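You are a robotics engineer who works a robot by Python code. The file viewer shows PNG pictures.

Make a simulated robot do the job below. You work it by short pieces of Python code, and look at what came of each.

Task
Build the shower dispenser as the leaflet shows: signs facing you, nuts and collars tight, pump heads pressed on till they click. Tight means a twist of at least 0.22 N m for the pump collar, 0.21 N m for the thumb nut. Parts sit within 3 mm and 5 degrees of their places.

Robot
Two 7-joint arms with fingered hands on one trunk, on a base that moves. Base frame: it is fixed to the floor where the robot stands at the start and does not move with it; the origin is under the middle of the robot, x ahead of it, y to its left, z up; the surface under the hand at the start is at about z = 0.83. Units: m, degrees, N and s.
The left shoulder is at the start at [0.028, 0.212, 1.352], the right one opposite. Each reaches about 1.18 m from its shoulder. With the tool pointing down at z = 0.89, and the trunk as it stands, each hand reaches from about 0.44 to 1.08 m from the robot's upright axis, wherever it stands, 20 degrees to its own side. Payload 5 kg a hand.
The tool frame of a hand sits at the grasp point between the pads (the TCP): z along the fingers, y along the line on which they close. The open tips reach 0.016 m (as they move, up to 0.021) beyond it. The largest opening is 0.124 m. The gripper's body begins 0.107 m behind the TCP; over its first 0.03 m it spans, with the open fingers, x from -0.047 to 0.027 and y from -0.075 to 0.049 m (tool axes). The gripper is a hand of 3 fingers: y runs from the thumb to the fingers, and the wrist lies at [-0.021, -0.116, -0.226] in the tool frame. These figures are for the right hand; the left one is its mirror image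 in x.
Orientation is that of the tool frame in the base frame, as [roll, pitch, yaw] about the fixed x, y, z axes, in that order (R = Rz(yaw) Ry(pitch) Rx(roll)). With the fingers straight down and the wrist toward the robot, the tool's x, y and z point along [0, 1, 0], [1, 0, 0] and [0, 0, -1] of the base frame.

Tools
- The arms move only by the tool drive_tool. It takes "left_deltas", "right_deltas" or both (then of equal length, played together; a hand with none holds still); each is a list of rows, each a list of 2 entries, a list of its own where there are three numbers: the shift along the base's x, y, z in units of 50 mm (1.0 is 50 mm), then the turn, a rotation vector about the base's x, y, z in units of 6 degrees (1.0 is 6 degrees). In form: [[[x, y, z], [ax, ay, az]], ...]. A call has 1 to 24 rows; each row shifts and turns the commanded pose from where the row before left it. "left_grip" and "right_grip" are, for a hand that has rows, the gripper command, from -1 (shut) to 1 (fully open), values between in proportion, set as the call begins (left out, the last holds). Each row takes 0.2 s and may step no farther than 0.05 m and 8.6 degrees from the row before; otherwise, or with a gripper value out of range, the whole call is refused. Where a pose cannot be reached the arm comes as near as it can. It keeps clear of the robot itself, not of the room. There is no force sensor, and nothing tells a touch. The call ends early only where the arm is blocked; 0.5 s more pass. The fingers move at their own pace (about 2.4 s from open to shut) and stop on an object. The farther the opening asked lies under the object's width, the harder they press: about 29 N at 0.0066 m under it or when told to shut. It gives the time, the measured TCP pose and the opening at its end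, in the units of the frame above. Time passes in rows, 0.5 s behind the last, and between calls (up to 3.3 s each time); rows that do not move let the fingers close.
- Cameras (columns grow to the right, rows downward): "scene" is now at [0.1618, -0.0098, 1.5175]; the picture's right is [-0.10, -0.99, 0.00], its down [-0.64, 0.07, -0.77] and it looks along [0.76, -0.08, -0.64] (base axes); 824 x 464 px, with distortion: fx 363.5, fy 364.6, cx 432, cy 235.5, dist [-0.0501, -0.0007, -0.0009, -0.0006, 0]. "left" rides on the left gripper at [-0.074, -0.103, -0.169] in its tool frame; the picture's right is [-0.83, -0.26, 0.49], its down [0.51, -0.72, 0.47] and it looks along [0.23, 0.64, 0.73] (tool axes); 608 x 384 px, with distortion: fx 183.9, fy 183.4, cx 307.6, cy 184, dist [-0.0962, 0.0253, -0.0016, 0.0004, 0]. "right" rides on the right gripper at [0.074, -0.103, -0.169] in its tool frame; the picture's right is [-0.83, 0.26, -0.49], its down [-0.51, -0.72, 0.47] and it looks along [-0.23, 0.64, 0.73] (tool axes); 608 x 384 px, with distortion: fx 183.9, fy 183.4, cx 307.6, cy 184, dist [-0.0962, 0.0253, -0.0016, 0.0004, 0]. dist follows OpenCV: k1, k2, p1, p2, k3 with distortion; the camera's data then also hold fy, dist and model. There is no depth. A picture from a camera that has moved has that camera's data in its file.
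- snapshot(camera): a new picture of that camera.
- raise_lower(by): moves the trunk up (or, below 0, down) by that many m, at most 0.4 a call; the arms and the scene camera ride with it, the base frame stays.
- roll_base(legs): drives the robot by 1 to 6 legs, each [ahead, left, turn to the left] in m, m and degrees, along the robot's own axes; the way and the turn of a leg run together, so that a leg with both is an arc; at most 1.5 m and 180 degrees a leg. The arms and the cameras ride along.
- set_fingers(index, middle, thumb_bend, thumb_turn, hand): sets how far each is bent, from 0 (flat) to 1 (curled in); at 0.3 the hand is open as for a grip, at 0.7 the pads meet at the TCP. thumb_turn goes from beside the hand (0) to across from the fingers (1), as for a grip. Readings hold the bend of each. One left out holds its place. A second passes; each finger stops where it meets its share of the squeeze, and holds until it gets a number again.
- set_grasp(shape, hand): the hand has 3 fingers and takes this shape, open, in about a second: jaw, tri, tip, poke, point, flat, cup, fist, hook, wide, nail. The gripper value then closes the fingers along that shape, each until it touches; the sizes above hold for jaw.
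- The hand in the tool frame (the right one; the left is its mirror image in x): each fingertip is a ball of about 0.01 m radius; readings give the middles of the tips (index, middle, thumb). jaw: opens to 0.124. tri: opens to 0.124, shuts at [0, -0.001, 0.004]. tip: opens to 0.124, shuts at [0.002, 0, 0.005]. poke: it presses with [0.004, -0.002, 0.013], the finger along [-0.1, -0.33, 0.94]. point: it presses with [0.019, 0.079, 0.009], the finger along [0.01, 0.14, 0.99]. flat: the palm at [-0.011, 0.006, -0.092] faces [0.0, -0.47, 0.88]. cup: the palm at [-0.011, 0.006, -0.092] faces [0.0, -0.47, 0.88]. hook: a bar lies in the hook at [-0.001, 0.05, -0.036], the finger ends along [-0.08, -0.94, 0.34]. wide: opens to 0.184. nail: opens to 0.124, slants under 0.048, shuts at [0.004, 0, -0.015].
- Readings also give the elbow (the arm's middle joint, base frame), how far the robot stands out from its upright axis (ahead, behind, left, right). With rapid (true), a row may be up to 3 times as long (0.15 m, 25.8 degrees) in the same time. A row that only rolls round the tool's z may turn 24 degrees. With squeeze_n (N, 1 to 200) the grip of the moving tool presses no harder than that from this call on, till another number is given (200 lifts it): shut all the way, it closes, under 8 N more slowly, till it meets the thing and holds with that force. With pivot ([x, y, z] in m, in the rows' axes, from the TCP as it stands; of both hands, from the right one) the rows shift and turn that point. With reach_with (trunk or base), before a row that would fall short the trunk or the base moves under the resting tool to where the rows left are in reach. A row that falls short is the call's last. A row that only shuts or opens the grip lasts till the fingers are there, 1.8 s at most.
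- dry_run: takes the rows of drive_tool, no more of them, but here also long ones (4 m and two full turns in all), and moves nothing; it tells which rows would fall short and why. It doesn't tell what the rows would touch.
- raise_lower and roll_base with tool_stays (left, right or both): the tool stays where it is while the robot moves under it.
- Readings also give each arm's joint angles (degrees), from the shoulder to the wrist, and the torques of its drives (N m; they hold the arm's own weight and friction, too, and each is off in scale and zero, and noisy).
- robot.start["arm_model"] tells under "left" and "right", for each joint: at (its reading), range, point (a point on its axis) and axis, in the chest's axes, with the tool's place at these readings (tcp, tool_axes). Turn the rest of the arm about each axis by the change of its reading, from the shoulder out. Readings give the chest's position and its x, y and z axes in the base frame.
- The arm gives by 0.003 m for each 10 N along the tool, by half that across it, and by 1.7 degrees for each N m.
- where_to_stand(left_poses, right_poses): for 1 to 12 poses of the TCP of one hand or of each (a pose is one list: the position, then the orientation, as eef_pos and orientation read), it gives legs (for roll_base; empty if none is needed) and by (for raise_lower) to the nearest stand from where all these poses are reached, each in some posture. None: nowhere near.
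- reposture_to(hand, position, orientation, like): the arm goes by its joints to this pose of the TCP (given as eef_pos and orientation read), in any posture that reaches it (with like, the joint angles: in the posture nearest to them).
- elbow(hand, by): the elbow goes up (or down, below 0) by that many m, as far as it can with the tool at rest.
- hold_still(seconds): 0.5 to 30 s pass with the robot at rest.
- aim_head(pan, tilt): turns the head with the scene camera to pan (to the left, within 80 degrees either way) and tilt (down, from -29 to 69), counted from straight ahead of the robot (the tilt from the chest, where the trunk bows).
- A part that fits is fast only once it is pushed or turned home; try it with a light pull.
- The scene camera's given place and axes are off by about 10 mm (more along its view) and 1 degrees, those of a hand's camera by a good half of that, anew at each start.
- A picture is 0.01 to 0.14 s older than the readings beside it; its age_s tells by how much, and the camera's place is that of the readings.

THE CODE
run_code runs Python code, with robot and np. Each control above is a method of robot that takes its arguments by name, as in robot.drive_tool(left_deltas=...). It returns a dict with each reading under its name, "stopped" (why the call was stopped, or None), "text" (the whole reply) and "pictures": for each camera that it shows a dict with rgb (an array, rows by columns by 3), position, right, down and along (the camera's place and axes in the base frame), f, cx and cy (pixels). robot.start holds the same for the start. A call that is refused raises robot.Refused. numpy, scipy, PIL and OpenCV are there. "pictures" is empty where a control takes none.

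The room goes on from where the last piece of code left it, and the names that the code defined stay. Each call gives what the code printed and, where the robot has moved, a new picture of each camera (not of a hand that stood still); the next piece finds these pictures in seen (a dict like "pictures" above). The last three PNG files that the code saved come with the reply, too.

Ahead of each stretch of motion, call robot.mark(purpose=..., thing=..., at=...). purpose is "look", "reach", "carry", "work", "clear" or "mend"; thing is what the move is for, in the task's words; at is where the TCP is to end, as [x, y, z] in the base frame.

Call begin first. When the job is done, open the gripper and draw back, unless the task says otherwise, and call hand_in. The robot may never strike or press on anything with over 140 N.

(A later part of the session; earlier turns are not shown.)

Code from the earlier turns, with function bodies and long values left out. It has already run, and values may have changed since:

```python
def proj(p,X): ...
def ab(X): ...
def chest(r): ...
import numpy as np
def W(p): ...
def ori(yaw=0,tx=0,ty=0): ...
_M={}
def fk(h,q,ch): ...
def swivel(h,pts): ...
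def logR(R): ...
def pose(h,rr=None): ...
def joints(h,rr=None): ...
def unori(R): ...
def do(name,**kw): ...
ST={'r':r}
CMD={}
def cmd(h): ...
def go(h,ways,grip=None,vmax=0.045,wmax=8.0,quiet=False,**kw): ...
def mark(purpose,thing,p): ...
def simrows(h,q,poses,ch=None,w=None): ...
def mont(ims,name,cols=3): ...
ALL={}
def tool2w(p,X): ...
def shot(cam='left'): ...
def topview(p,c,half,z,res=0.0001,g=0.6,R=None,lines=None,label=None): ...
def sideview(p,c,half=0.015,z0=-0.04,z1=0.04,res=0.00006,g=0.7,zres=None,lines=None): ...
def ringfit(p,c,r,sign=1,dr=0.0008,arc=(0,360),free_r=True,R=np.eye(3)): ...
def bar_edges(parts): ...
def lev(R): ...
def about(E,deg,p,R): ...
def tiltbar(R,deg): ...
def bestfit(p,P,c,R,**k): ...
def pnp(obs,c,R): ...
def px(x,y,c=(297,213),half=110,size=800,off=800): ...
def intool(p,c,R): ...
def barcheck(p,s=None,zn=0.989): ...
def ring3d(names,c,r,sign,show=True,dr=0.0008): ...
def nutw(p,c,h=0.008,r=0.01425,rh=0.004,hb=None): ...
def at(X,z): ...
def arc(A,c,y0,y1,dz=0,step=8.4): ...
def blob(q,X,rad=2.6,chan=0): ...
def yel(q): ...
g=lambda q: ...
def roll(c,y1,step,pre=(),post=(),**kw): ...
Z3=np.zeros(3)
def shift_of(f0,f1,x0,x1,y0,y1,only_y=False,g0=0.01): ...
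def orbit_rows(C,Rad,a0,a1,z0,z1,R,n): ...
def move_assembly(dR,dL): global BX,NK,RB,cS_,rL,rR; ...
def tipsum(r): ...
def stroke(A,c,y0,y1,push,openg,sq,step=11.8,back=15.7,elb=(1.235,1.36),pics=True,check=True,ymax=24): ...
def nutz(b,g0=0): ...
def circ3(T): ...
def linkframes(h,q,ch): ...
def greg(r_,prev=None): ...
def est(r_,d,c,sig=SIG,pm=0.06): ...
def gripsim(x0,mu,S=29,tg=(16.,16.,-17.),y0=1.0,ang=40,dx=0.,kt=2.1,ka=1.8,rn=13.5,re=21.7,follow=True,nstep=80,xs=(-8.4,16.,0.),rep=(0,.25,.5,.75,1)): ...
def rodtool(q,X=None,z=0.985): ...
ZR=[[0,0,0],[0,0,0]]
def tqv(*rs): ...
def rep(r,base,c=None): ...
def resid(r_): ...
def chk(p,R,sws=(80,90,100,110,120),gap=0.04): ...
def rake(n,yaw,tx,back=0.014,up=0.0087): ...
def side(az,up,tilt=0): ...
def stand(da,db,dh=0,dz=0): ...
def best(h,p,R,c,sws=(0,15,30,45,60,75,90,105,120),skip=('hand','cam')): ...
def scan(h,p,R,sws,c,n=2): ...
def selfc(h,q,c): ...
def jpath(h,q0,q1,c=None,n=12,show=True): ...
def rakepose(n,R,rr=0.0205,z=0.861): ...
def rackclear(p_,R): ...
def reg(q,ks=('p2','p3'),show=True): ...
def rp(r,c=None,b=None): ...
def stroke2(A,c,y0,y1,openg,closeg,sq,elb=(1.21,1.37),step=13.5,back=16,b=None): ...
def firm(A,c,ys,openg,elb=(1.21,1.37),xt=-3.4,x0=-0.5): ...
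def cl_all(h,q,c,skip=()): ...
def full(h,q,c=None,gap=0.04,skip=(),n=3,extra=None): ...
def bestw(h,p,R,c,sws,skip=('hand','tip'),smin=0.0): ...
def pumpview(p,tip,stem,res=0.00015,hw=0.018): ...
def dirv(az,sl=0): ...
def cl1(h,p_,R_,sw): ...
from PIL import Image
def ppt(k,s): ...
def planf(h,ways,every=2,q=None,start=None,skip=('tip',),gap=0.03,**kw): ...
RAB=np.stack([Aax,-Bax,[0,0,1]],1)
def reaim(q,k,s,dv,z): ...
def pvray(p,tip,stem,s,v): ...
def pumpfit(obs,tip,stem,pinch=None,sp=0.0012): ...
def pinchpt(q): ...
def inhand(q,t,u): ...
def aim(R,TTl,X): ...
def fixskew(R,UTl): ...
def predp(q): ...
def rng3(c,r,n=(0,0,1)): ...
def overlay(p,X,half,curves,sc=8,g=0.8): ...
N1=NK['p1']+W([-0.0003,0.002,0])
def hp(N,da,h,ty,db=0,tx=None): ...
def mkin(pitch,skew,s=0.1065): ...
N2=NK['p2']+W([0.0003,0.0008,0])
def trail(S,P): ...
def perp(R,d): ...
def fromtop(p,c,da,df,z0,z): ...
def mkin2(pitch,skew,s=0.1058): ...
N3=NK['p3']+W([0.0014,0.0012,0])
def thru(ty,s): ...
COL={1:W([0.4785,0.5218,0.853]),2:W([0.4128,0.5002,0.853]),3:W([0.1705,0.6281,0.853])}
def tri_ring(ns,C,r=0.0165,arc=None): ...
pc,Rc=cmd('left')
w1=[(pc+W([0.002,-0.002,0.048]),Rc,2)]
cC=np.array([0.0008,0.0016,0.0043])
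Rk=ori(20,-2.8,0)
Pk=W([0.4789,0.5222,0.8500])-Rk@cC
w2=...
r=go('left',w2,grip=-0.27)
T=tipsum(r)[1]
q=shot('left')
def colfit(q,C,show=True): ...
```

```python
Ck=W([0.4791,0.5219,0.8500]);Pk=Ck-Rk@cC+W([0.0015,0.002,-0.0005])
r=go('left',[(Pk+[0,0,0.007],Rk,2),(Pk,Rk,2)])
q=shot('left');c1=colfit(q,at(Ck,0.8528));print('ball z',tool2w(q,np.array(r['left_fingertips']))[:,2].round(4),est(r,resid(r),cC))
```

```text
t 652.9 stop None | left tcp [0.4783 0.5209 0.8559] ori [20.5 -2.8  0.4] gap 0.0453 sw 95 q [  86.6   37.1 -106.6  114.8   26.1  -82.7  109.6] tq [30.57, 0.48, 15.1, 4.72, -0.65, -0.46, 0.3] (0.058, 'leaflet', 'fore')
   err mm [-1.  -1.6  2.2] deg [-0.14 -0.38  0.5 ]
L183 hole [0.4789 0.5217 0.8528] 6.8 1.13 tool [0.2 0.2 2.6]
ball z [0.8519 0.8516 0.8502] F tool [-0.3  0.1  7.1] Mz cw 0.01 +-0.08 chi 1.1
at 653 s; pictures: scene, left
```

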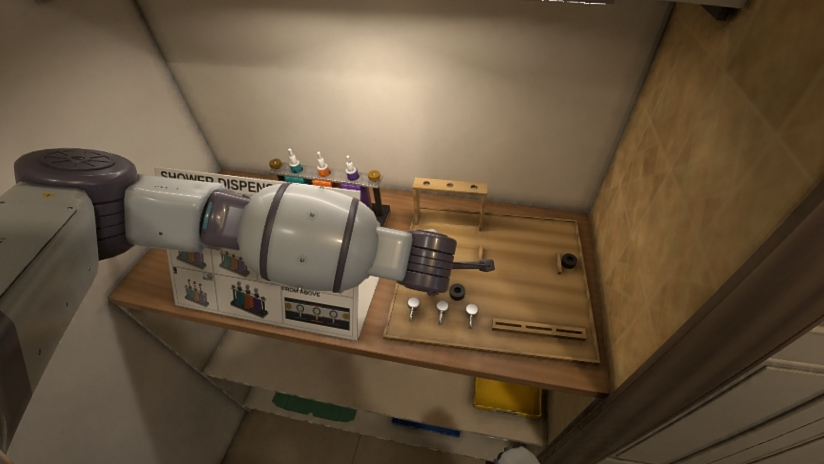

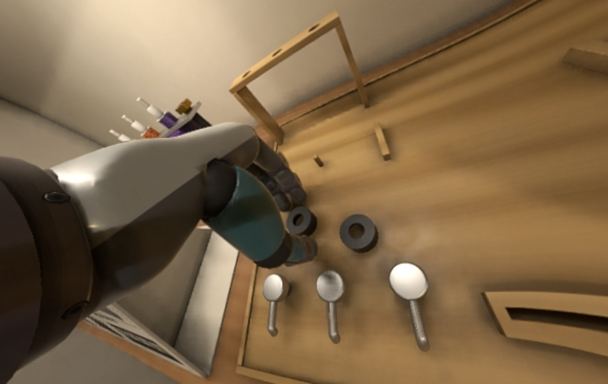

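```python
P1=Pk+Rk@np.array([-0.0003,-0.001,0])+[0,0,0.0012]
r=do('drive_tool',left_deltas=[[((P1-Pk)/0.05).tolist(),[0,0,0]],ZR,ZR,ZR],left_grip=-0.85,squeeze_n=12);CMD['left']=type(CMD['left'])((P1,Rk))
T=rp(r);q=shot('left');print('ball z',tool2w(q,np.array(r['left_fingertips']))[:,2].round(4));c1=colfit(q,at(Ck,0.8528));QK=q
```

```text
t 654.1 yaw 20 tips x [-8.8 15.8  1. ] y [ 19.3  19.6 -26.2] (array([ 3.8, -1.8]), 24.6) z 0.8551 off [-2.6 -3.5  0.2] | F tool [0.  3.  6.8] Mz cw -0.07 +-0.08 chi 7.7 elb 1.22
ball z [0.8526 0.8521 0.8512]
L184 hole [0.4784 0.5178 0.8528] 6.7 1.38 tool [ 2.7 -0.6  3.7]
at 654 s; pictures: scene, left
```

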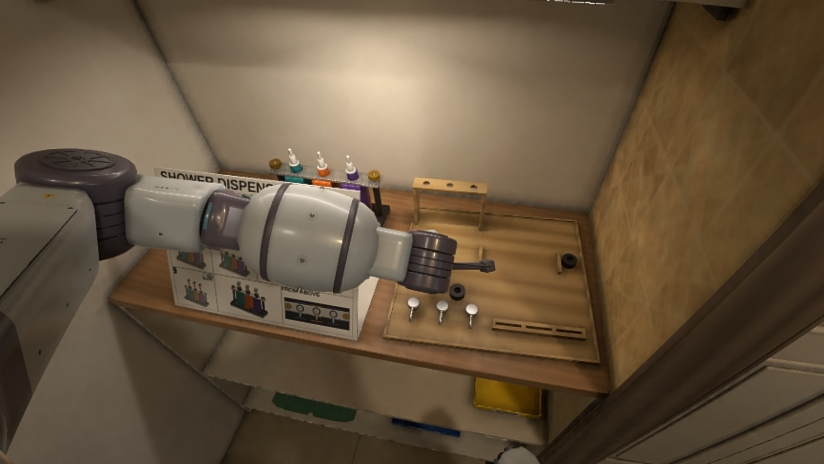

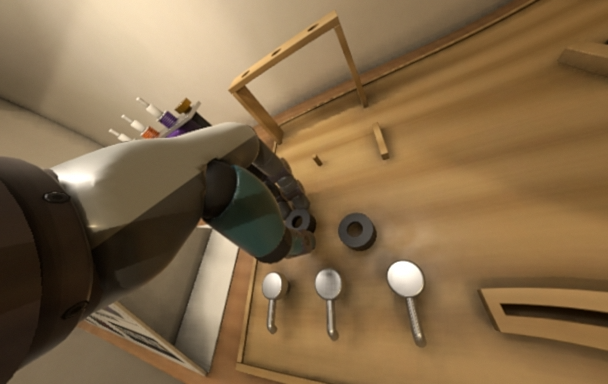

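```python
mark('carry','pump collar',N2+[0,0,0.01])
r=go('left',[(P1+[0,0,0.008],Rk,1),(P1+[0,0,0.03],Rk,2)]);T=rp(r);print(T[:,2])
q=shot('left')
Ct=QK['pose'][1].T@(c1-QK['pose'][0]);Cn=q['pose'][0]+q['pose'][1]@Ct
c2=colfit(q,Cn)
mont([topview(p_,C_,(0.03,0.03),C_[2],res=0.0001,R=RAB) for p_,C_ in ((QK,c1),(q,Cn))],'/tmp/m.png',2)
```

```text
t 655.1 stop None | left tcp [0.4772 0.5194 0.8842] ori [20.5 -3.   0.4] gap 0.0229 sw 94 q [  88.5   37.7 -105.8  117.1   27.9  -84.7  109.2] tq [34.56, -0.54, 18.29, 5.08, -1.35, -0.82, 0.41] (0.07, 'leaflet', 'fore')
   err mm [-1.4 -2.2 -0.7] deg [-0.33 -0.31  0.5 ]
t 655.1 yaw 21 tips x [-8.8 15.8 -0.2] y [ 19.3  19.2 -24.9] (array([ 3.4, -1.3]), 23.9) z 0.8842 off [-1.4 -2.2 -0.7] | F tool [0.2 0.1 0.3] Mz cw -0.07 +-0.08 chi 1.7 elb 1.24
[4.8 5.  3.8]
L185 hole [0.4836 0.5198 0.881 ] 1.7 1.67 tool [6.8 1.5 3.8]
at 655 s; pictures: scene, left, m.png
```

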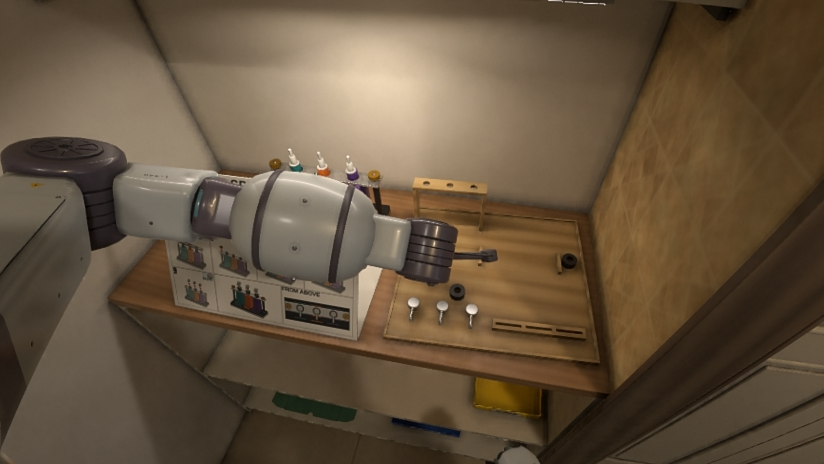

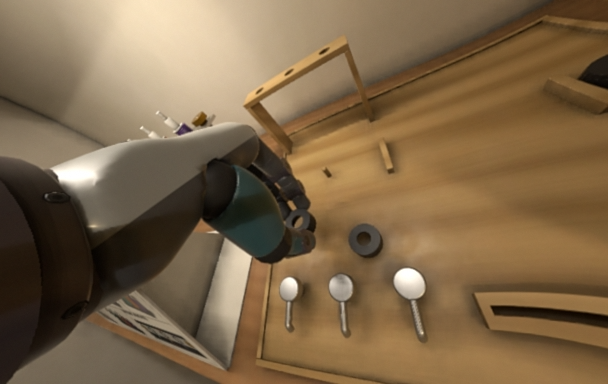

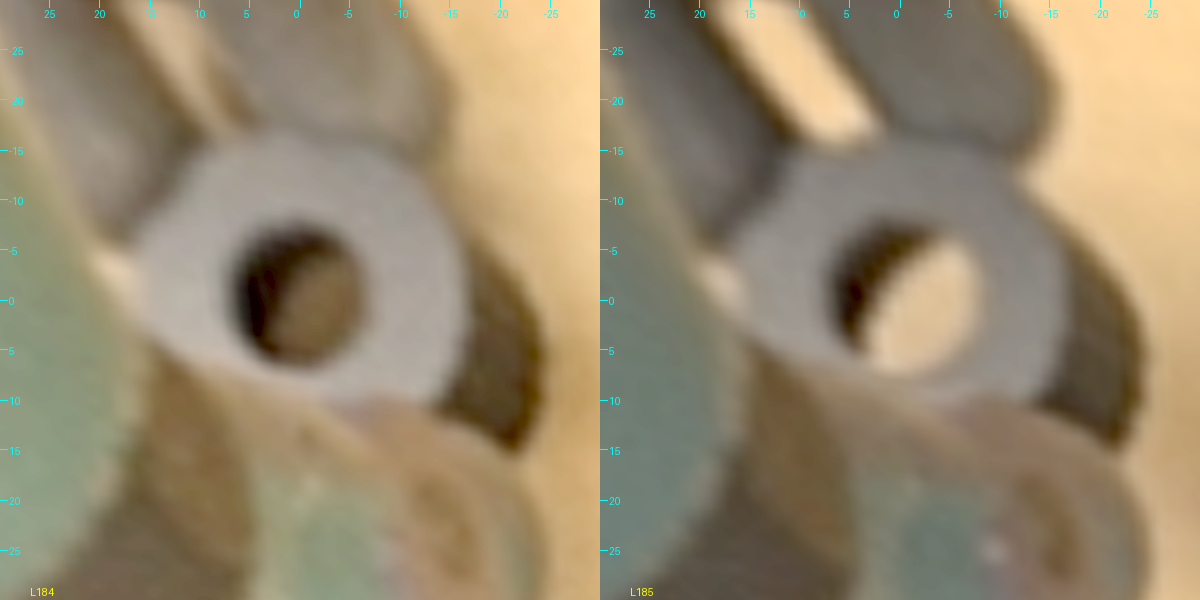

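```python
def stemray(p,X,show=False):
    "centre of the stem's bright top face"
    uv=np.ravel(proj(p,X));im=p['rgb'].astype(float).mean(2);rad=np.linalg.norm(np.ravel(proj(p,X+0.0035*p['right']))-uv)
    h=int(rad*2+3);x0,y0=int(round(uv[0])),int(round(uv[1]));return overlay(p,X,max(h,10),[(rng3(X,0.0035),(0,255,0))],sc=max(4,300//(2*max(h,10))))
ST3={1:at(N1,1.027)+W([0.0035,-0.001,0]),2:at(N2,1.027)+W([0.001,-0.0008,0]),3:at(N3,1.027)}
ims=[]
for k,ns in ((1,('L169','L170','L179','L181')),(2,('L170','L179','L181','S99'))):
    for n in ns: ims.append(topview(ALL[n],ST3[k],(0.012,0.012),1.027,res=0.00008,R=RAB,label='%s p%d'%(n,k)))
mont(ims,'/tmp/m.png',4)
cK=np.array([0.003,-0.0008,0.0035]);aK=QK['pose'][1].T@np.array([0,0,-1.]);print(aK)
Rp=ori(55,-2.8,0.3);Pp=at(ST3[2],1.027+0.0138+0.006)-Rp@cK
ways=[(W([0.485,0.56,0.99]),ori(24,-2.8,0)),(W([0.56,0.625,1.03]),ori(32,-2.8,0)),(W([0.72,0.645,1.046]),ori(50,-2.8,0)),(Pp,Rp,3)]
qq=planf('left',ways,every=2,skip=());print(ab(Pp))
```

```text
[ 0.0066 -0.0458  0.9989]
0 [0.481 0.534 0.92 ] [21. -3. -0.] sw 94 j4 27 [(0.075, 'leaflet', 'hand'), (0.077, 'leaflet', 'fore')]
2 [0.485 0.56  0.99 ] [24. -3. -0.] sw 94 j6 26 [(0.08, 'leaflet', 'hand'), (0.102, 'leaflet', 'fore')]
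4 [0.535 0.603 1.017] [29. -3. -0.] sw 94 j6 27 [(0.053, 'leaflet', 'hand'), (0.088, 'leaflet', 'cuff')]
6 [0.6   0.63  1.034] [36. -3. -0.] sw 94 j6 27 [(0.045, 'leaflet', 'hand'), (0.07, 'upshelf', 'drum')]
8 [0.68  0.64  1.042] [46. -3. -0.] sw 94 j6 26 [(0.05, 'upshelf', 'drum'), (0.059, 'leaflet', 'hand')]
10 [0.734 0.661 1.047] [52. -3.  0.] sw 94 j6 26 [(0.032, 'upshelf', 'drum'), (0.047, 'upshelf', 'neck')]
12 [0.761 0.692 1.05 ] [55. -3.  0.] sw 94 j6 27 [(0.027, 'upshelf', 'drum'), (0.031, 'upshelf', 'neck')]
rows 13 worst (0.027, 'upshelf', 'drum')
[0.7611 0.6917 1.0504]
at 655 s; pictures: m.png
```

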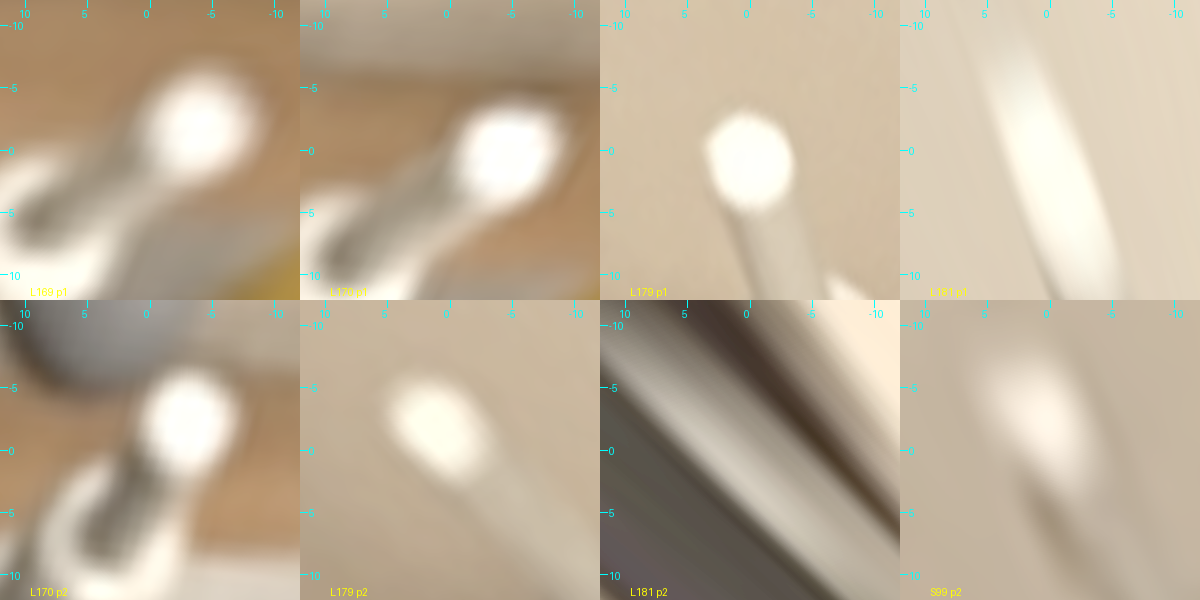

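```python
S2=ST3[2]+W([-0.0008,0.0008,0.0012])
Pp=S2+[0,0,0.0138+0.006]-Rp@cK;ways[-1]=(Pp,Rp,3);ways[-2]=(W([0.72,0.643,1.049]),ori(50,-2.8,0))
mark('carry','pump collar',Pp)
r=go('left',ways);T=rp(r)
q=shot('left');s_=shot('scene');Cn=tool2w(q,cK)
print(ab(Cn-S2)*1000)
cv=[(rng3(Cn,0.0074),(0,255,0)),(rng3(Cn,0.0165),(0,255,0)),(rng3(S2,0.0035),(255,0,0)),(rng3(at(S2,1.0105),0.007),(255,0,0)),(rng3(at(S2,0.9895),0.012),(255,0,0))]
mont([overlay(q,S2,36,cv,9),overlay(s_,S2,27,cv,12)],'/tmp/m.png',2)
```

```text
t 658.2 stop None | left tcp [0.7594 0.6921 1.0481] ori [55.4 -2.9  0.6] gap 0.0229 sw 94 q [100.   48.7 -94.7  93.3  47.5 -88.3 100.2] tq [39.99, -0.41, 20.37, 1.69, -1.47, -0.38, 0.4] (0.029, 'upshelf', 'wrist')
   err mm [-1.  -0.4 -3.5] deg [-0.3  -0.09  0.42]
t 658.2 yaw 55 tips x [-8.8 15.8 -0.2] y [ 19.3  19.2 -24.9] (array([ 3.4, -1.3]), 23.9) z 1.0481 off [-1.  -0.4 -3.5] | F tool [-0.2 -0.5 -0.1] Mz cw 0.01 +-0.08 chi 3.4 elb 1.33
[ 1.5725 -0.2008 19.0576]
at 658 s; pictures: scene, left, m.png
```

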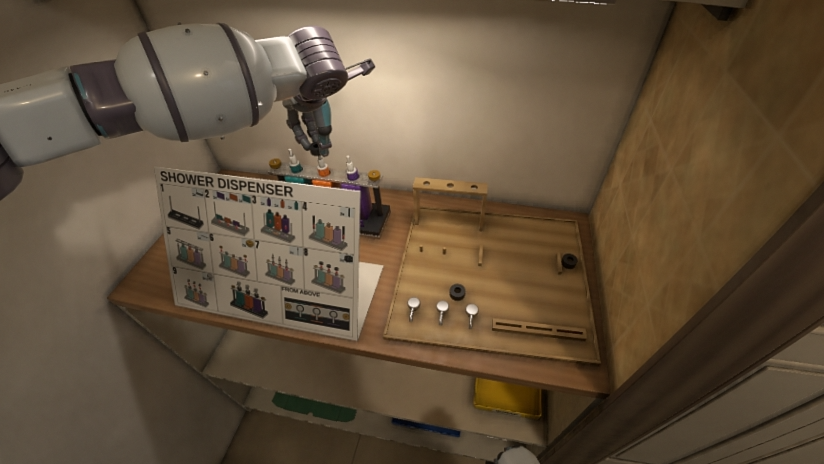

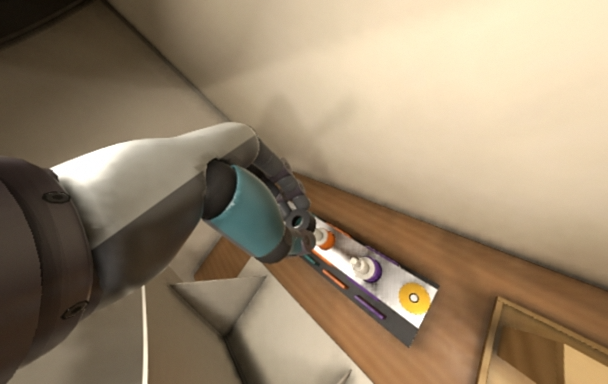

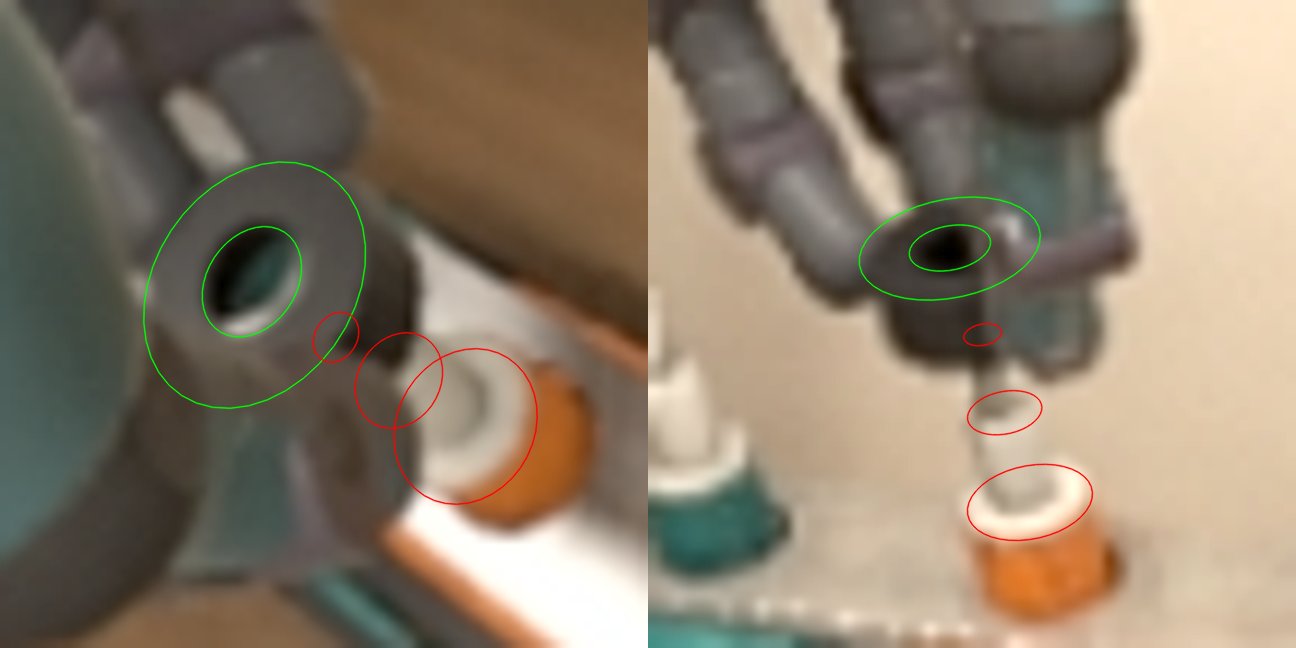

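```python
P2=Pp+W([0,0.0012,-0.028]);r=go('left',[(P2+[0,0,0.012],Rp,2),(P2,Rp,2)]);T=rp(r)
q=shot('left');s_=shot('scene');Cn=tool2w(q,cK);S2=S2+W([0.0015,0.001,0])
print(ab(Cn-S2)*1000)
cv=[(rng3(Cn,0.0074),(0,255,0)),(rng3(Cn,0.0165),(0,255,0)),(rng3(S2,0.0035),(255,0,0)),(rng3(at(S2,1.0105),0.007),(255,0,0)),(rng3(at(S2,0.9895),0.012),(255,0,0))]
mont([overlay(q,Cn,27,cv,12),overlay(s_,Cn,27,cv,12)],'/tmp/m.png',2)
```

```text
t 659.6 stop None | left tcp [0.7591 0.6927 1.0214] ori [55.4 -3.1  0.6] gap 0.0229 sw 95 q [ 98.3  48.  -95.9  92.3  46.2 -86.4 101.7] tq [40.43, -1.36, 20.43, 1.47, -1.47, -0.54, 0.4] (0.048, 'upshelf', 'fore')
   err mm [-1.2 -1.  -2.2] deg [-0.42  0.07  0.42]
t 659.6 yaw 55 tips x [-8.8 15.8 -0.2] y [ 19.3  19.2 -24.9] (array([ 3.4, -1.3]), 23.9) z 1.0214 off [-1.2 -1.  -2.2] | F tool [-0.1 -0.9 -0.8] Mz cw -0.04 +-0.08 chi 1.2 elb 1.32
[ -1.1748  -0.4883 -10.0232]
at 660 s; pictures: scene, left, m.png
```

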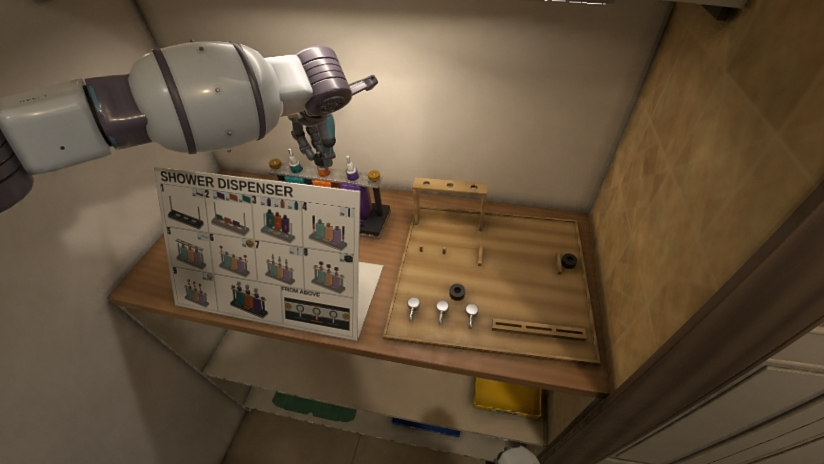

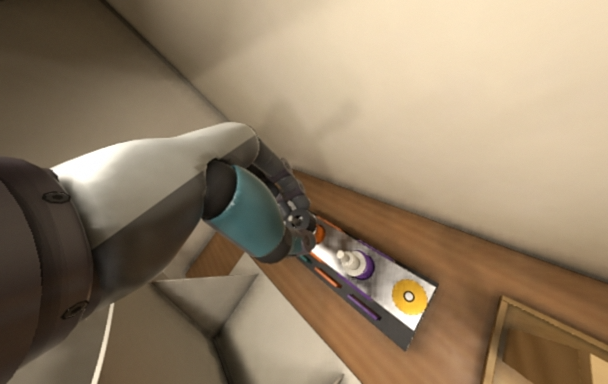

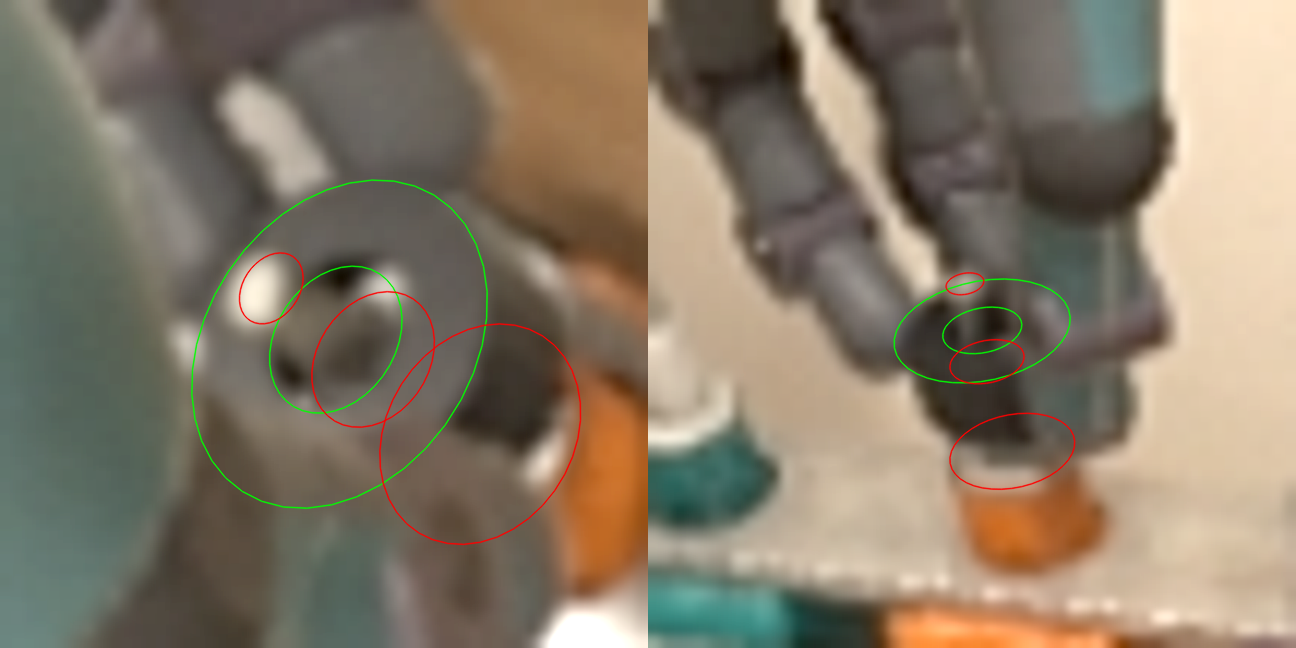

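```python
P3=P2+W([0.001,-0.0004,-0.0165]);r=go('left',[(P2+W([0.001,-0.0004,-0.003]),Rp,1),(P3,Rp,4)]);T=rp(r);print(T[:,2])
q=shot('left');s_=shot('scene');Cn=tool2w(q,cK);print('top z',Cn[2])
cv=[(rng3(Cn,0.0074),(0,255,0)),(rng3(Cn,0.0165),(0,255,0)),(rng3(S2,0.0035),(255,0,0)),(rng3(at(S2,1.0105),0.007),(255,0,0))]
mont([overlay(q,Cn,27,cv,12),overlay(s_,Cn,27,cv,12)],'/tmp/m.png',2)
```

```text
t 660.9 stop None | left tcp [0.758  0.693  1.0058] ori [55.3 -3.1  0.7] gap 0.0226 sw 95 q [ 97.1  47.8 -95.9  91.8  45.3 -85.6 102.2] tq [37.95, -0.53, 19.12, 1.43, -0.84, -0.51, 0.24] (0.057, 'upshelf', 'fore')
   err mm [-3.4 -0.3 -1.3] deg [-0.5   0.02  0.32]
t 660.9 yaw 55 tips x [-8.  15.8  1.1] y [ 19.1  19.2 -24.7] (array([ 4. , -1.3]), 23.6) z 1.0058 off [-3.4 -0.3 -1.3] | F tool [ 0.4 -1.3  2.3] Mz cw 0.07 +-0.08 chi 1.8 elb 1.31
[4.9 5.  4.6]
top z 1.0018059678287898
at 661 s; pictures: scene, left, m.png
```

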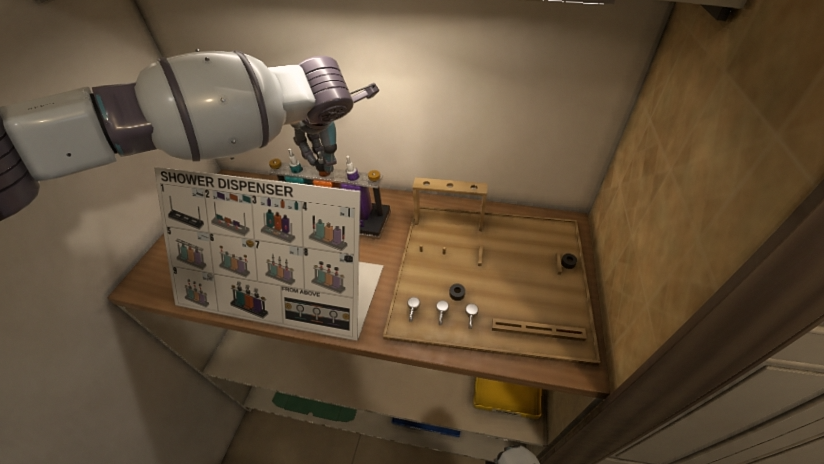

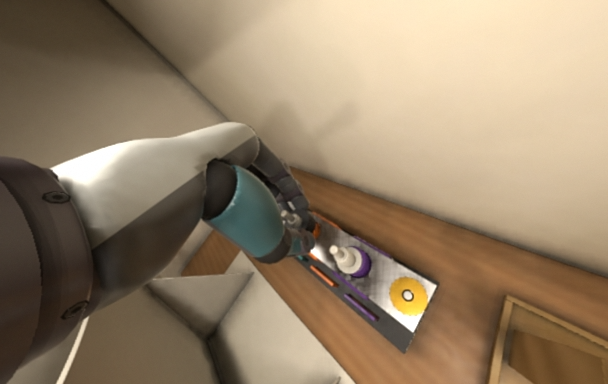

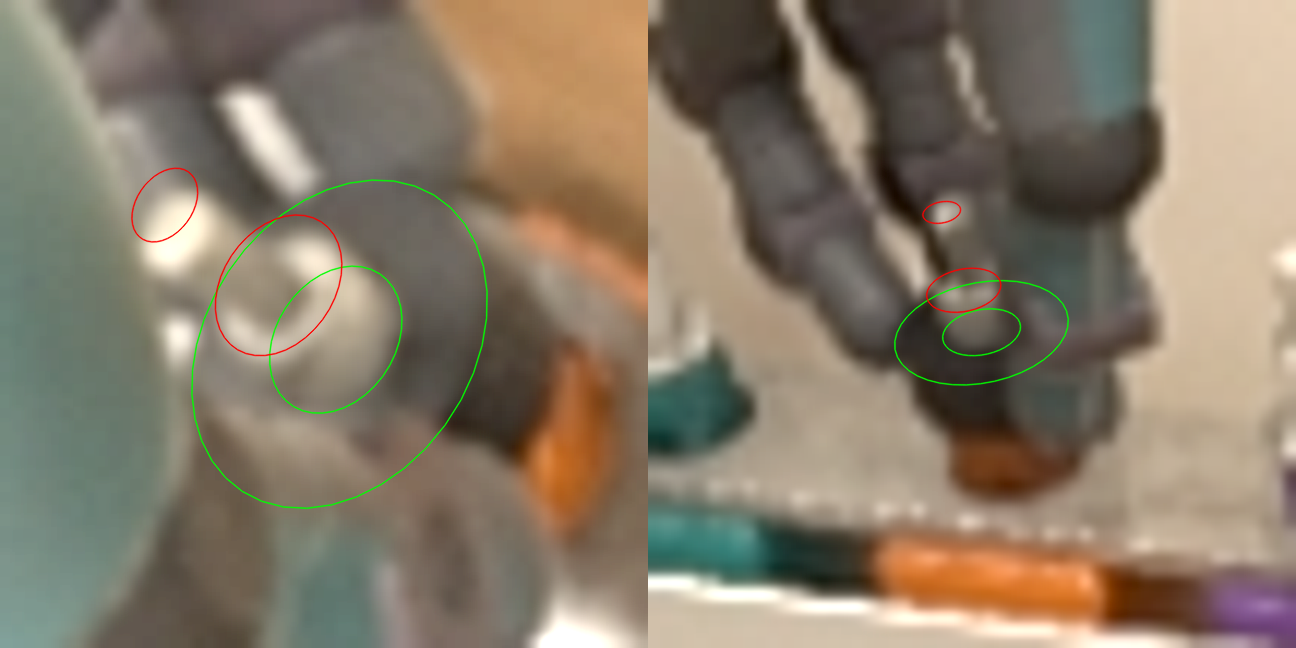

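```python
mark('work','pump collar',P3)
P4=P3+W([-0.0015,0,-0.005]);r=go('left',[(P4,Rp,3)]);T=rp(r);print(T[:,2])
q=shot('left');s_=shot('scene');Cn=tool2w(q,cK);print('top z',ab(Cn))
cv=[(rng3(Cn,0.0074),(0,255,0)),(rng3(Cn,0.0165),(0,255,0)),(rng3(Cn-[0,0,0.0138],0.0165),(0,255,255)),(rng3(S2,0.0035),(255,0,0)),(rng3(at(S2,1.0105),0.007),(255,0,0))]
mont([overlay(q,Cn,27,cv,12),overlay(s_,Cn,27,cv,12)],'/tmp/m.png',2)
```

```text
t 661.8 stop None | left tcp [0.7582 0.6929 1.0031] ori [55.4 -3.1  0.7] gap 0.0227 sw 95 q [ 96.8  47.7 -95.9  91.8  45.  -85.6 102.4] tq [31.67, -1.85, 14.36, 1.9, 0.51, -0.23, 0.21] (0.059, 'upshelf', 'fore')
   err mm [-1.7 -0.4  1. ] deg [-0.5   0.02  0.42]
t 661.8 yaw 55 tips x [-7.9 15.8  1.1] y [ 19.7  19.9 -25. ] (array([ 4.1, -1.1]), 24.1) z 1.0031 off [-1.7 -0.4  1. ] | F tool [-0.2 -2.9 11.3] Mz cw 0.00 +-0.08 chi 3.4 elb 1.31
[5.2 4.9 3.2]
top z [0.7599 0.6909 1.0021]
at 662 s; pictures: scene, m.png
```

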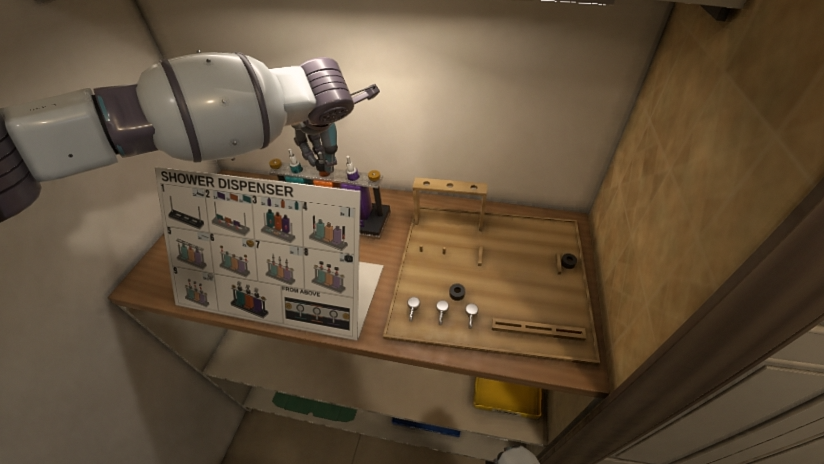

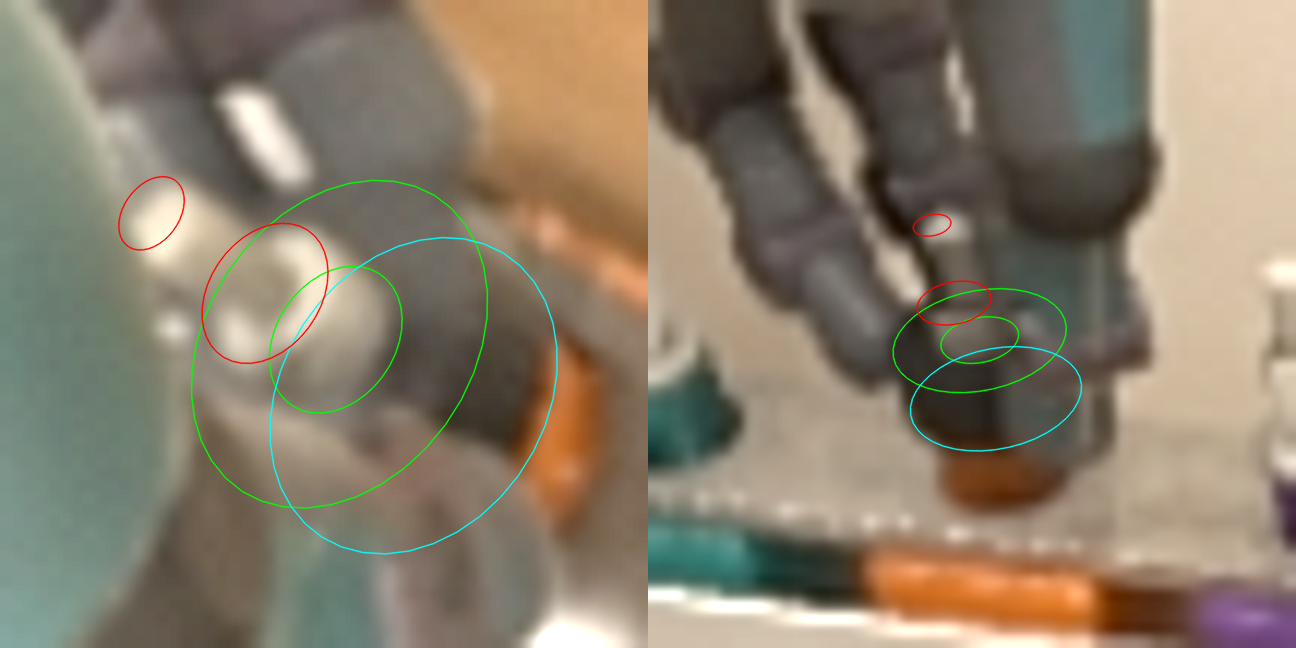

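```python
cK=np.array([0.0036,-0.001,0.0035]);A2=tool2w(q,cK);print(ab(A2))
def helix(A,c,y0,y1,dz,step=8,tx=0,ty=0,off=(0,0)):
    n=int(np.ceil(abs(y1-y0)/step));return [(A+W([off[0]/1000*min(1,i/2),off[1]/1000*min(1,i/2),dz*i/n/1000])-ori(y0+(y1-y0)*i/n,tx,ty)@c,ori(y0+(y1-y0)*i/n,tx,ty),1) for i in range(1,n+1)]
Ac=cmd('left')[0]+Rp@cK;print(ab(Ac-A2)*1000)
w=helix(Ac+[0,0,0.0008],cK,55,-5,-0.5,7.5,-2.8,0.3,off=(-1.5,0.3))
r=go('left',w,quiet=True);T=rp(r);print(T[:,2],ab(pose('left')[0]+pose('left')[1]@np.r_[circ3(T)[0]/1000,0.0035]).round(4))
```

```text
[0.7601 0.6903 1.0021]
[ 1.13   -0.3755 -3.6206]
t 663.8 yaw -4 tips x [-6.2 15.8  1.1] y [ 20.   19.9 -25. ] (array([ 4.7, -1.3]), 23.9) z 1.0039 off [-0.4 -0.6  1.5] | F tool [-4.1  0.   8.1] Mz cw -0.20 +-0.08 chi 1.0 elb 1.32
[5.1 4.9 3.2] [0.7604 0.6894 1.0003]
at 664 s; pictures: scene, left
```

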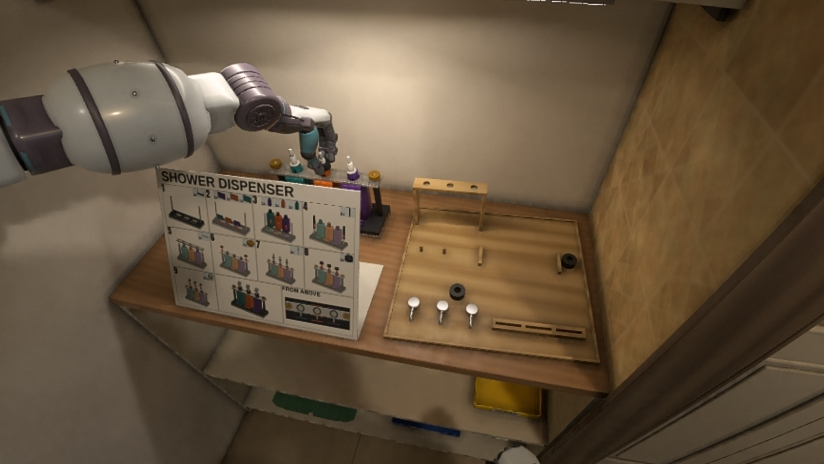

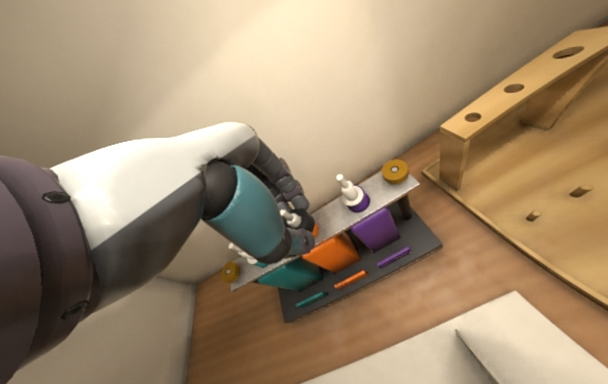

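```python
Ac=cmd('left')[0]+cmd('left')[1]@cK
w=helix(Ac,cK,-5,-72,-0.5,7.5,-2.8,0.3,off=(0.5,0))
qq=planf('left',w,every=30,skip=())
r=go('left',w,quiet=True);T=rp(r);print(T[:,2],ab(pose('left')[0]+pose('left')[1]@np.r_[circ3(T)[0]/1000,0.0035]).round(4));ra=r
qa=shot('left')
pc,Rc=cmd('left');r=go('left',[(pc+[0,0,0.0065],Rc,2)],quiet=True);T=rp(r);print(T[:,2],est(r,tqv(r)-tqv(ra),cK))
qb=shot('left')
Cn=tool2w(qa,cK);mont([sideview(p_,at(Cn,1.0),half=0.025,z0=-0.035,z1=0.035,res=0.0001,zres=0.0001) for p_ in (qa,qb)],'/tmp/m.png',2)
```

```text
0 [0.756 0.69  1.002] [-12.  -3.   0.] sw 99 j3 46 [(0.065, 'back', 'hand'), (0.075, 'leaflet', 'cam')]
8 [0.758 0.687 1.002] [-72.  -3.   0.] sw 90 j5 41 [(0.049, 'upshelf', 'fore'), (0.071, 'back', 'hand')]
rows 9 worst (0.049, 'upshelf', 'fore')
t 666.0 yaw -71 tips x [-7.4 15.8  1.1] y [ 19.4  19.9 -25. ] (array([ 4.7, -1.3]), 24.0) z 1.0042 off [-1.  -1.4  2.3] | F tool [-2.   5.2  7.1] Mz cw 0.19 +-0.08 chi 10.9 elb 1.28
[4.9 4.9 3.2] [0.7599 0.6898 1.0006]
t 666.9 yaw -71 tips x [-7.4 15.8  0.8] y [ 19.4  19.9 -23.9] (array([ 4.6, -0.7]), 23.5) z 1.0056 off [-0.2  1.8 -2.8] | F tool [-1.4  5.6 -1.4] Mz cw 0.11 +-0.08 chi 8.8 elb 1.28
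[4.9 4.9 3.6] F tool [ 0.5  0.6 -8.4] Mz cw -0.07 +-0.08 chi 0.4
at 667 s; pictures: scene, left, m.png
```

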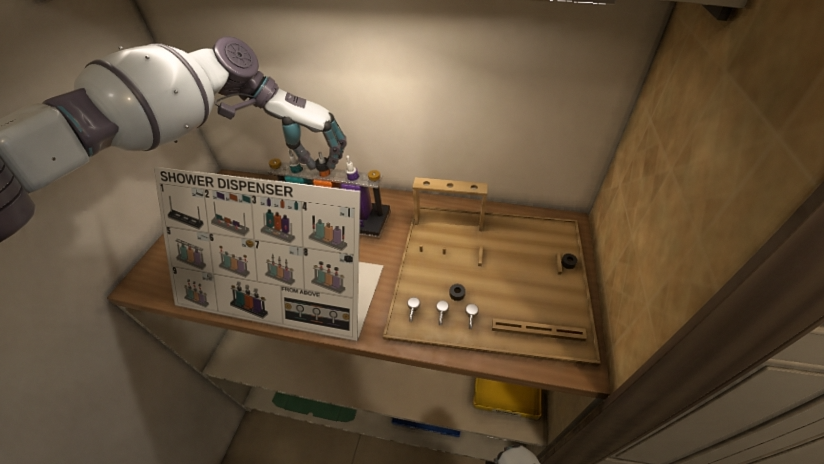

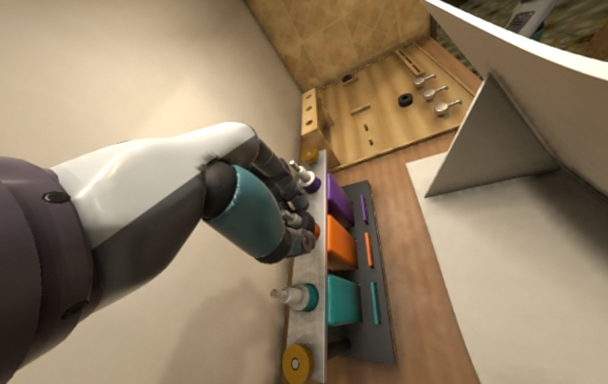

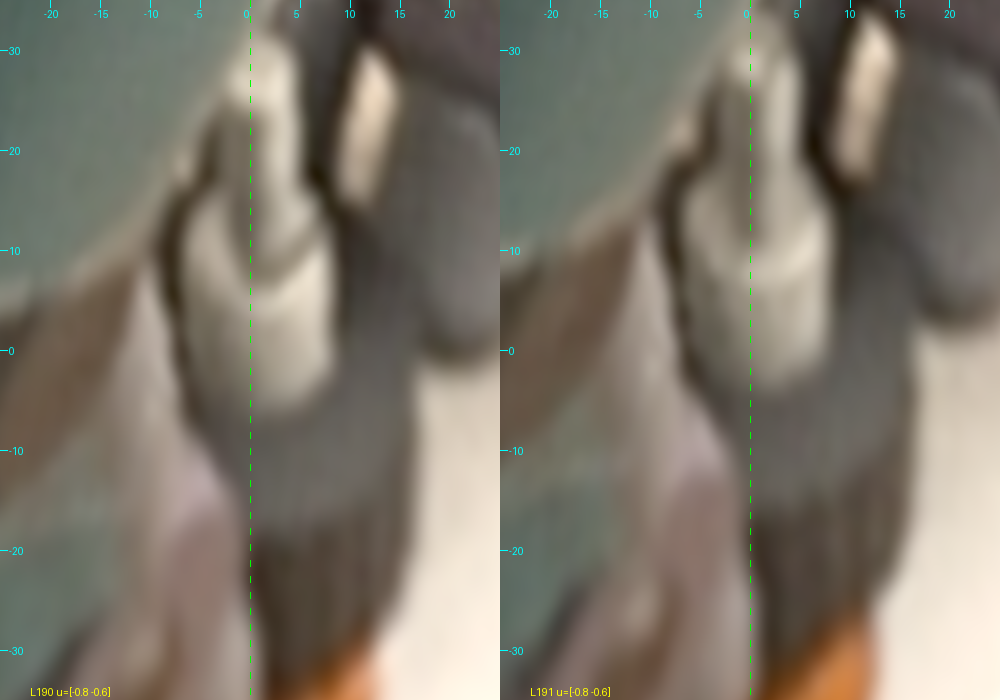

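```python
rb=r;pc,Rc=cmd('left');r=go('left',[(pc+[0,0,0.0035],Rc,1)],quiet=True);T=rp(r);print(T[:,2],est(r,tqv(r)-tqv(rb),cK))
qc=shot('left');s_=shot('scene')
mont([sideview(p_,at(Cn,1.0),half=0.025,z0=-0.035,z1=0.035,res=0.0001,zres=0.0001) for p_ in (qb,qc,s_)],'/tmp/m.png',3)
```

```text
t 667.5 yaw -71 tips x [-6.8 15.8 -0.4] y [ 20.3  19.9 -24.7] (array([ 4.1, -1.1]), 24.0) z 1.0063 off [-0.6  0.1 -5.6] | F tool [-1.2  5.  -7. ] Mz cw -0.03 +-0.08 chi 5.1 elb 1.29
[5.  4.9 3.2] F tool [ 0.3 -0.5 -5.5] Mz cw -0.13 +-0.08 chi 2.0
at 668 s; pictures: scene, m.png
```

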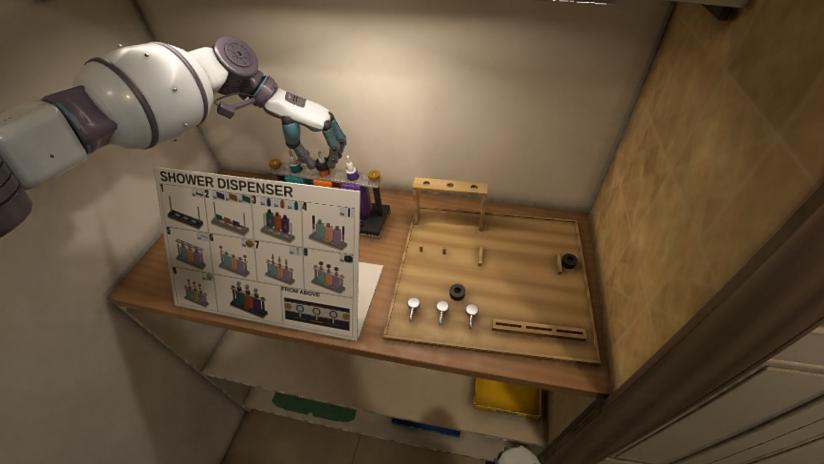

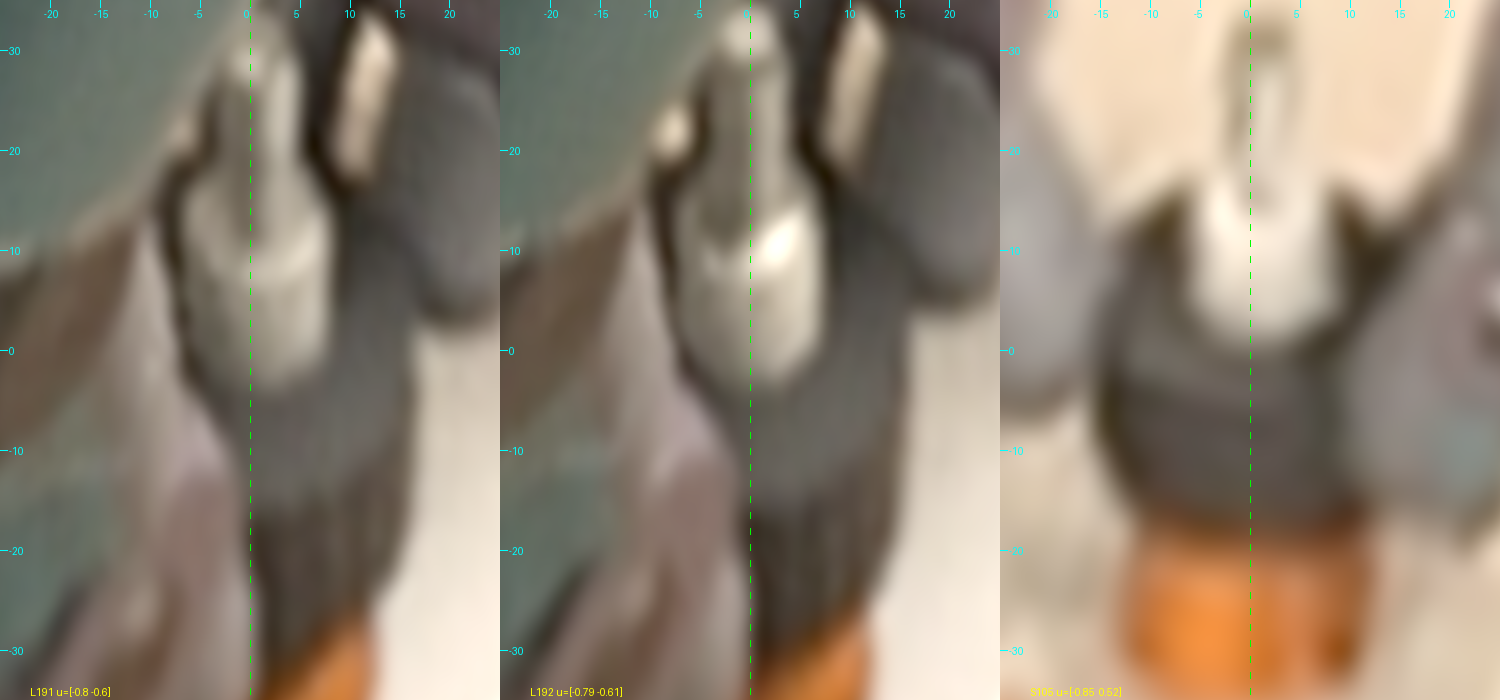

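```python
def simroll(A,c,ys,q=None):
    q=joints('left') if q is None else q;c_=chest(ST['r']);poses=[(A-ori(y)@c,ori(y)) for y in ys];qs=simrows('left',q,poses,c_);rng_=_M['left']['rng']
    mar=min(np.minimum(x-rng_[:,0],rng_[:,1]-x).min() for x in qs);cl=min(full('left',x,c_,skip=('tip',),n=1)[0] for x in qs[::2]+qs[-1:]);return round(mar),cl,round(swivel('left',fk('left',qs[-1],c_)[0]))
def back(A,c,y0,openg,step=22,lift=0):
    "open, come to the axis upright, and roll back"
    pc,Rc=cmd('left');y=unori(Rc)[0];R0=ori(y);n=int(np.ceil(abs(y0-y)/step));piv=Rc@c
    rows=[[((A-(pc+piv)+[0,0,lift])/0.05).tolist(),(np.degrees(logR(R0@Rc.T))/6).tolist()]]+[[[0,0,0],[0,0,(y0-y)/n/6]]]*n+([[[0,0,-lift/0.05],[0,0,0]]] if lift else [])
    r=do('drive_tool',left_deltas=rows,pivot=piv.tolist(),left_grip=openg);assert not r['stopped'],r['stopped']
    CMD['left']=type(CMD['left'])((A-ori(y0)@c,ori(y0)));return r
def fwd(c,y1,closeg=None,sq=None,step=15,dz=0,pre=1,shift=Z3):
    pc,Rc=cmd('left');y=unori(Rc)[0];n=int(np.ceil(abs(y1-y)/step));piv=Rc@c;kw={} if closeg is None else dict(left_grip=closeg,squeeze_n=sq)
    rows=[[(np.array(shift)/pre/0.05).tolist(),[0,0,0]]]*pre if pre else []
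    rows+=[[[0,0,0],[0,0,(y1-y)/n/6]]]*n
    r=do('drive_tool',left_deltas=rows,pivot=piv.tolist(),**kw);assert not r['stopped'],r['stopped']
    A=pc+piv+(np.array(shift) if pre else 0);CMD['left']=type(CMD['left'])((A-ori(y1)@c,ori(y1)));return r
def axis_now(r):
    p_,R_=pose('left',r);return p_+R_@np.r_[circ3(np.array(r['left_fingertips'])*1000)[0]/1000,0.0045]
def exposed(q,A,show=False):
    return sideview(q,at(A,1.0),half=0.02,z0=-0.035,z1=0.025,res=0.0001,zres=0.0001)
cR=np.array([0.003,0.0018,0.0045]);A2=W([0.7602,0.6900,0.9965])
print(simroll(A2,cR,list(np.linspace(-72,70,8))+list(np.linspace(70,-78,10))))
r=back(A2,cR,70,-0.44);T=rp(r,cR);q=shot('left');ims=[exposed(q,A2)]
assert T[:2,1].min()>25 and T[2,1]<-25
r=fwd(cR,-78,-0.73,12);T=rp(r);print(ab(axis_now(r)).round(4));q=shot('left');ims.append(exposed(q,A2));mont(ims,'/tmp/m.png',2)
```

```text
(24, (0.038, 'upshelf', 'fore'), 92)
t 670.0 yaw 71 tips x [-8.8 16.  -0.1] y [ 26.5  27.  -29.4] (array([ 4.1, -0.1]), 29.6) z 0.9990 off [-1.3 -1.4 -2. ] | F tool [-0.1 -1.2 -1.2] Mz cw -0.08 +-0.08 chi 2.0 elb 1.27
t 673.4 yaw -77 tips x [-9.1 15.3 -1. ] y [ 21.6  22.  -22.3] (array([3.4, 1.2]), 23.9) z 0.9985 off [-0.8 -0.  -2.5] | F tool [-0.9  5.  -2.4] Mz cw 0.01 +-0.08 chi 5.1 elb 1.27
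[0.7601 0.6903 0.994 ]
at 673 s; pictures: scene, left, m.png
```

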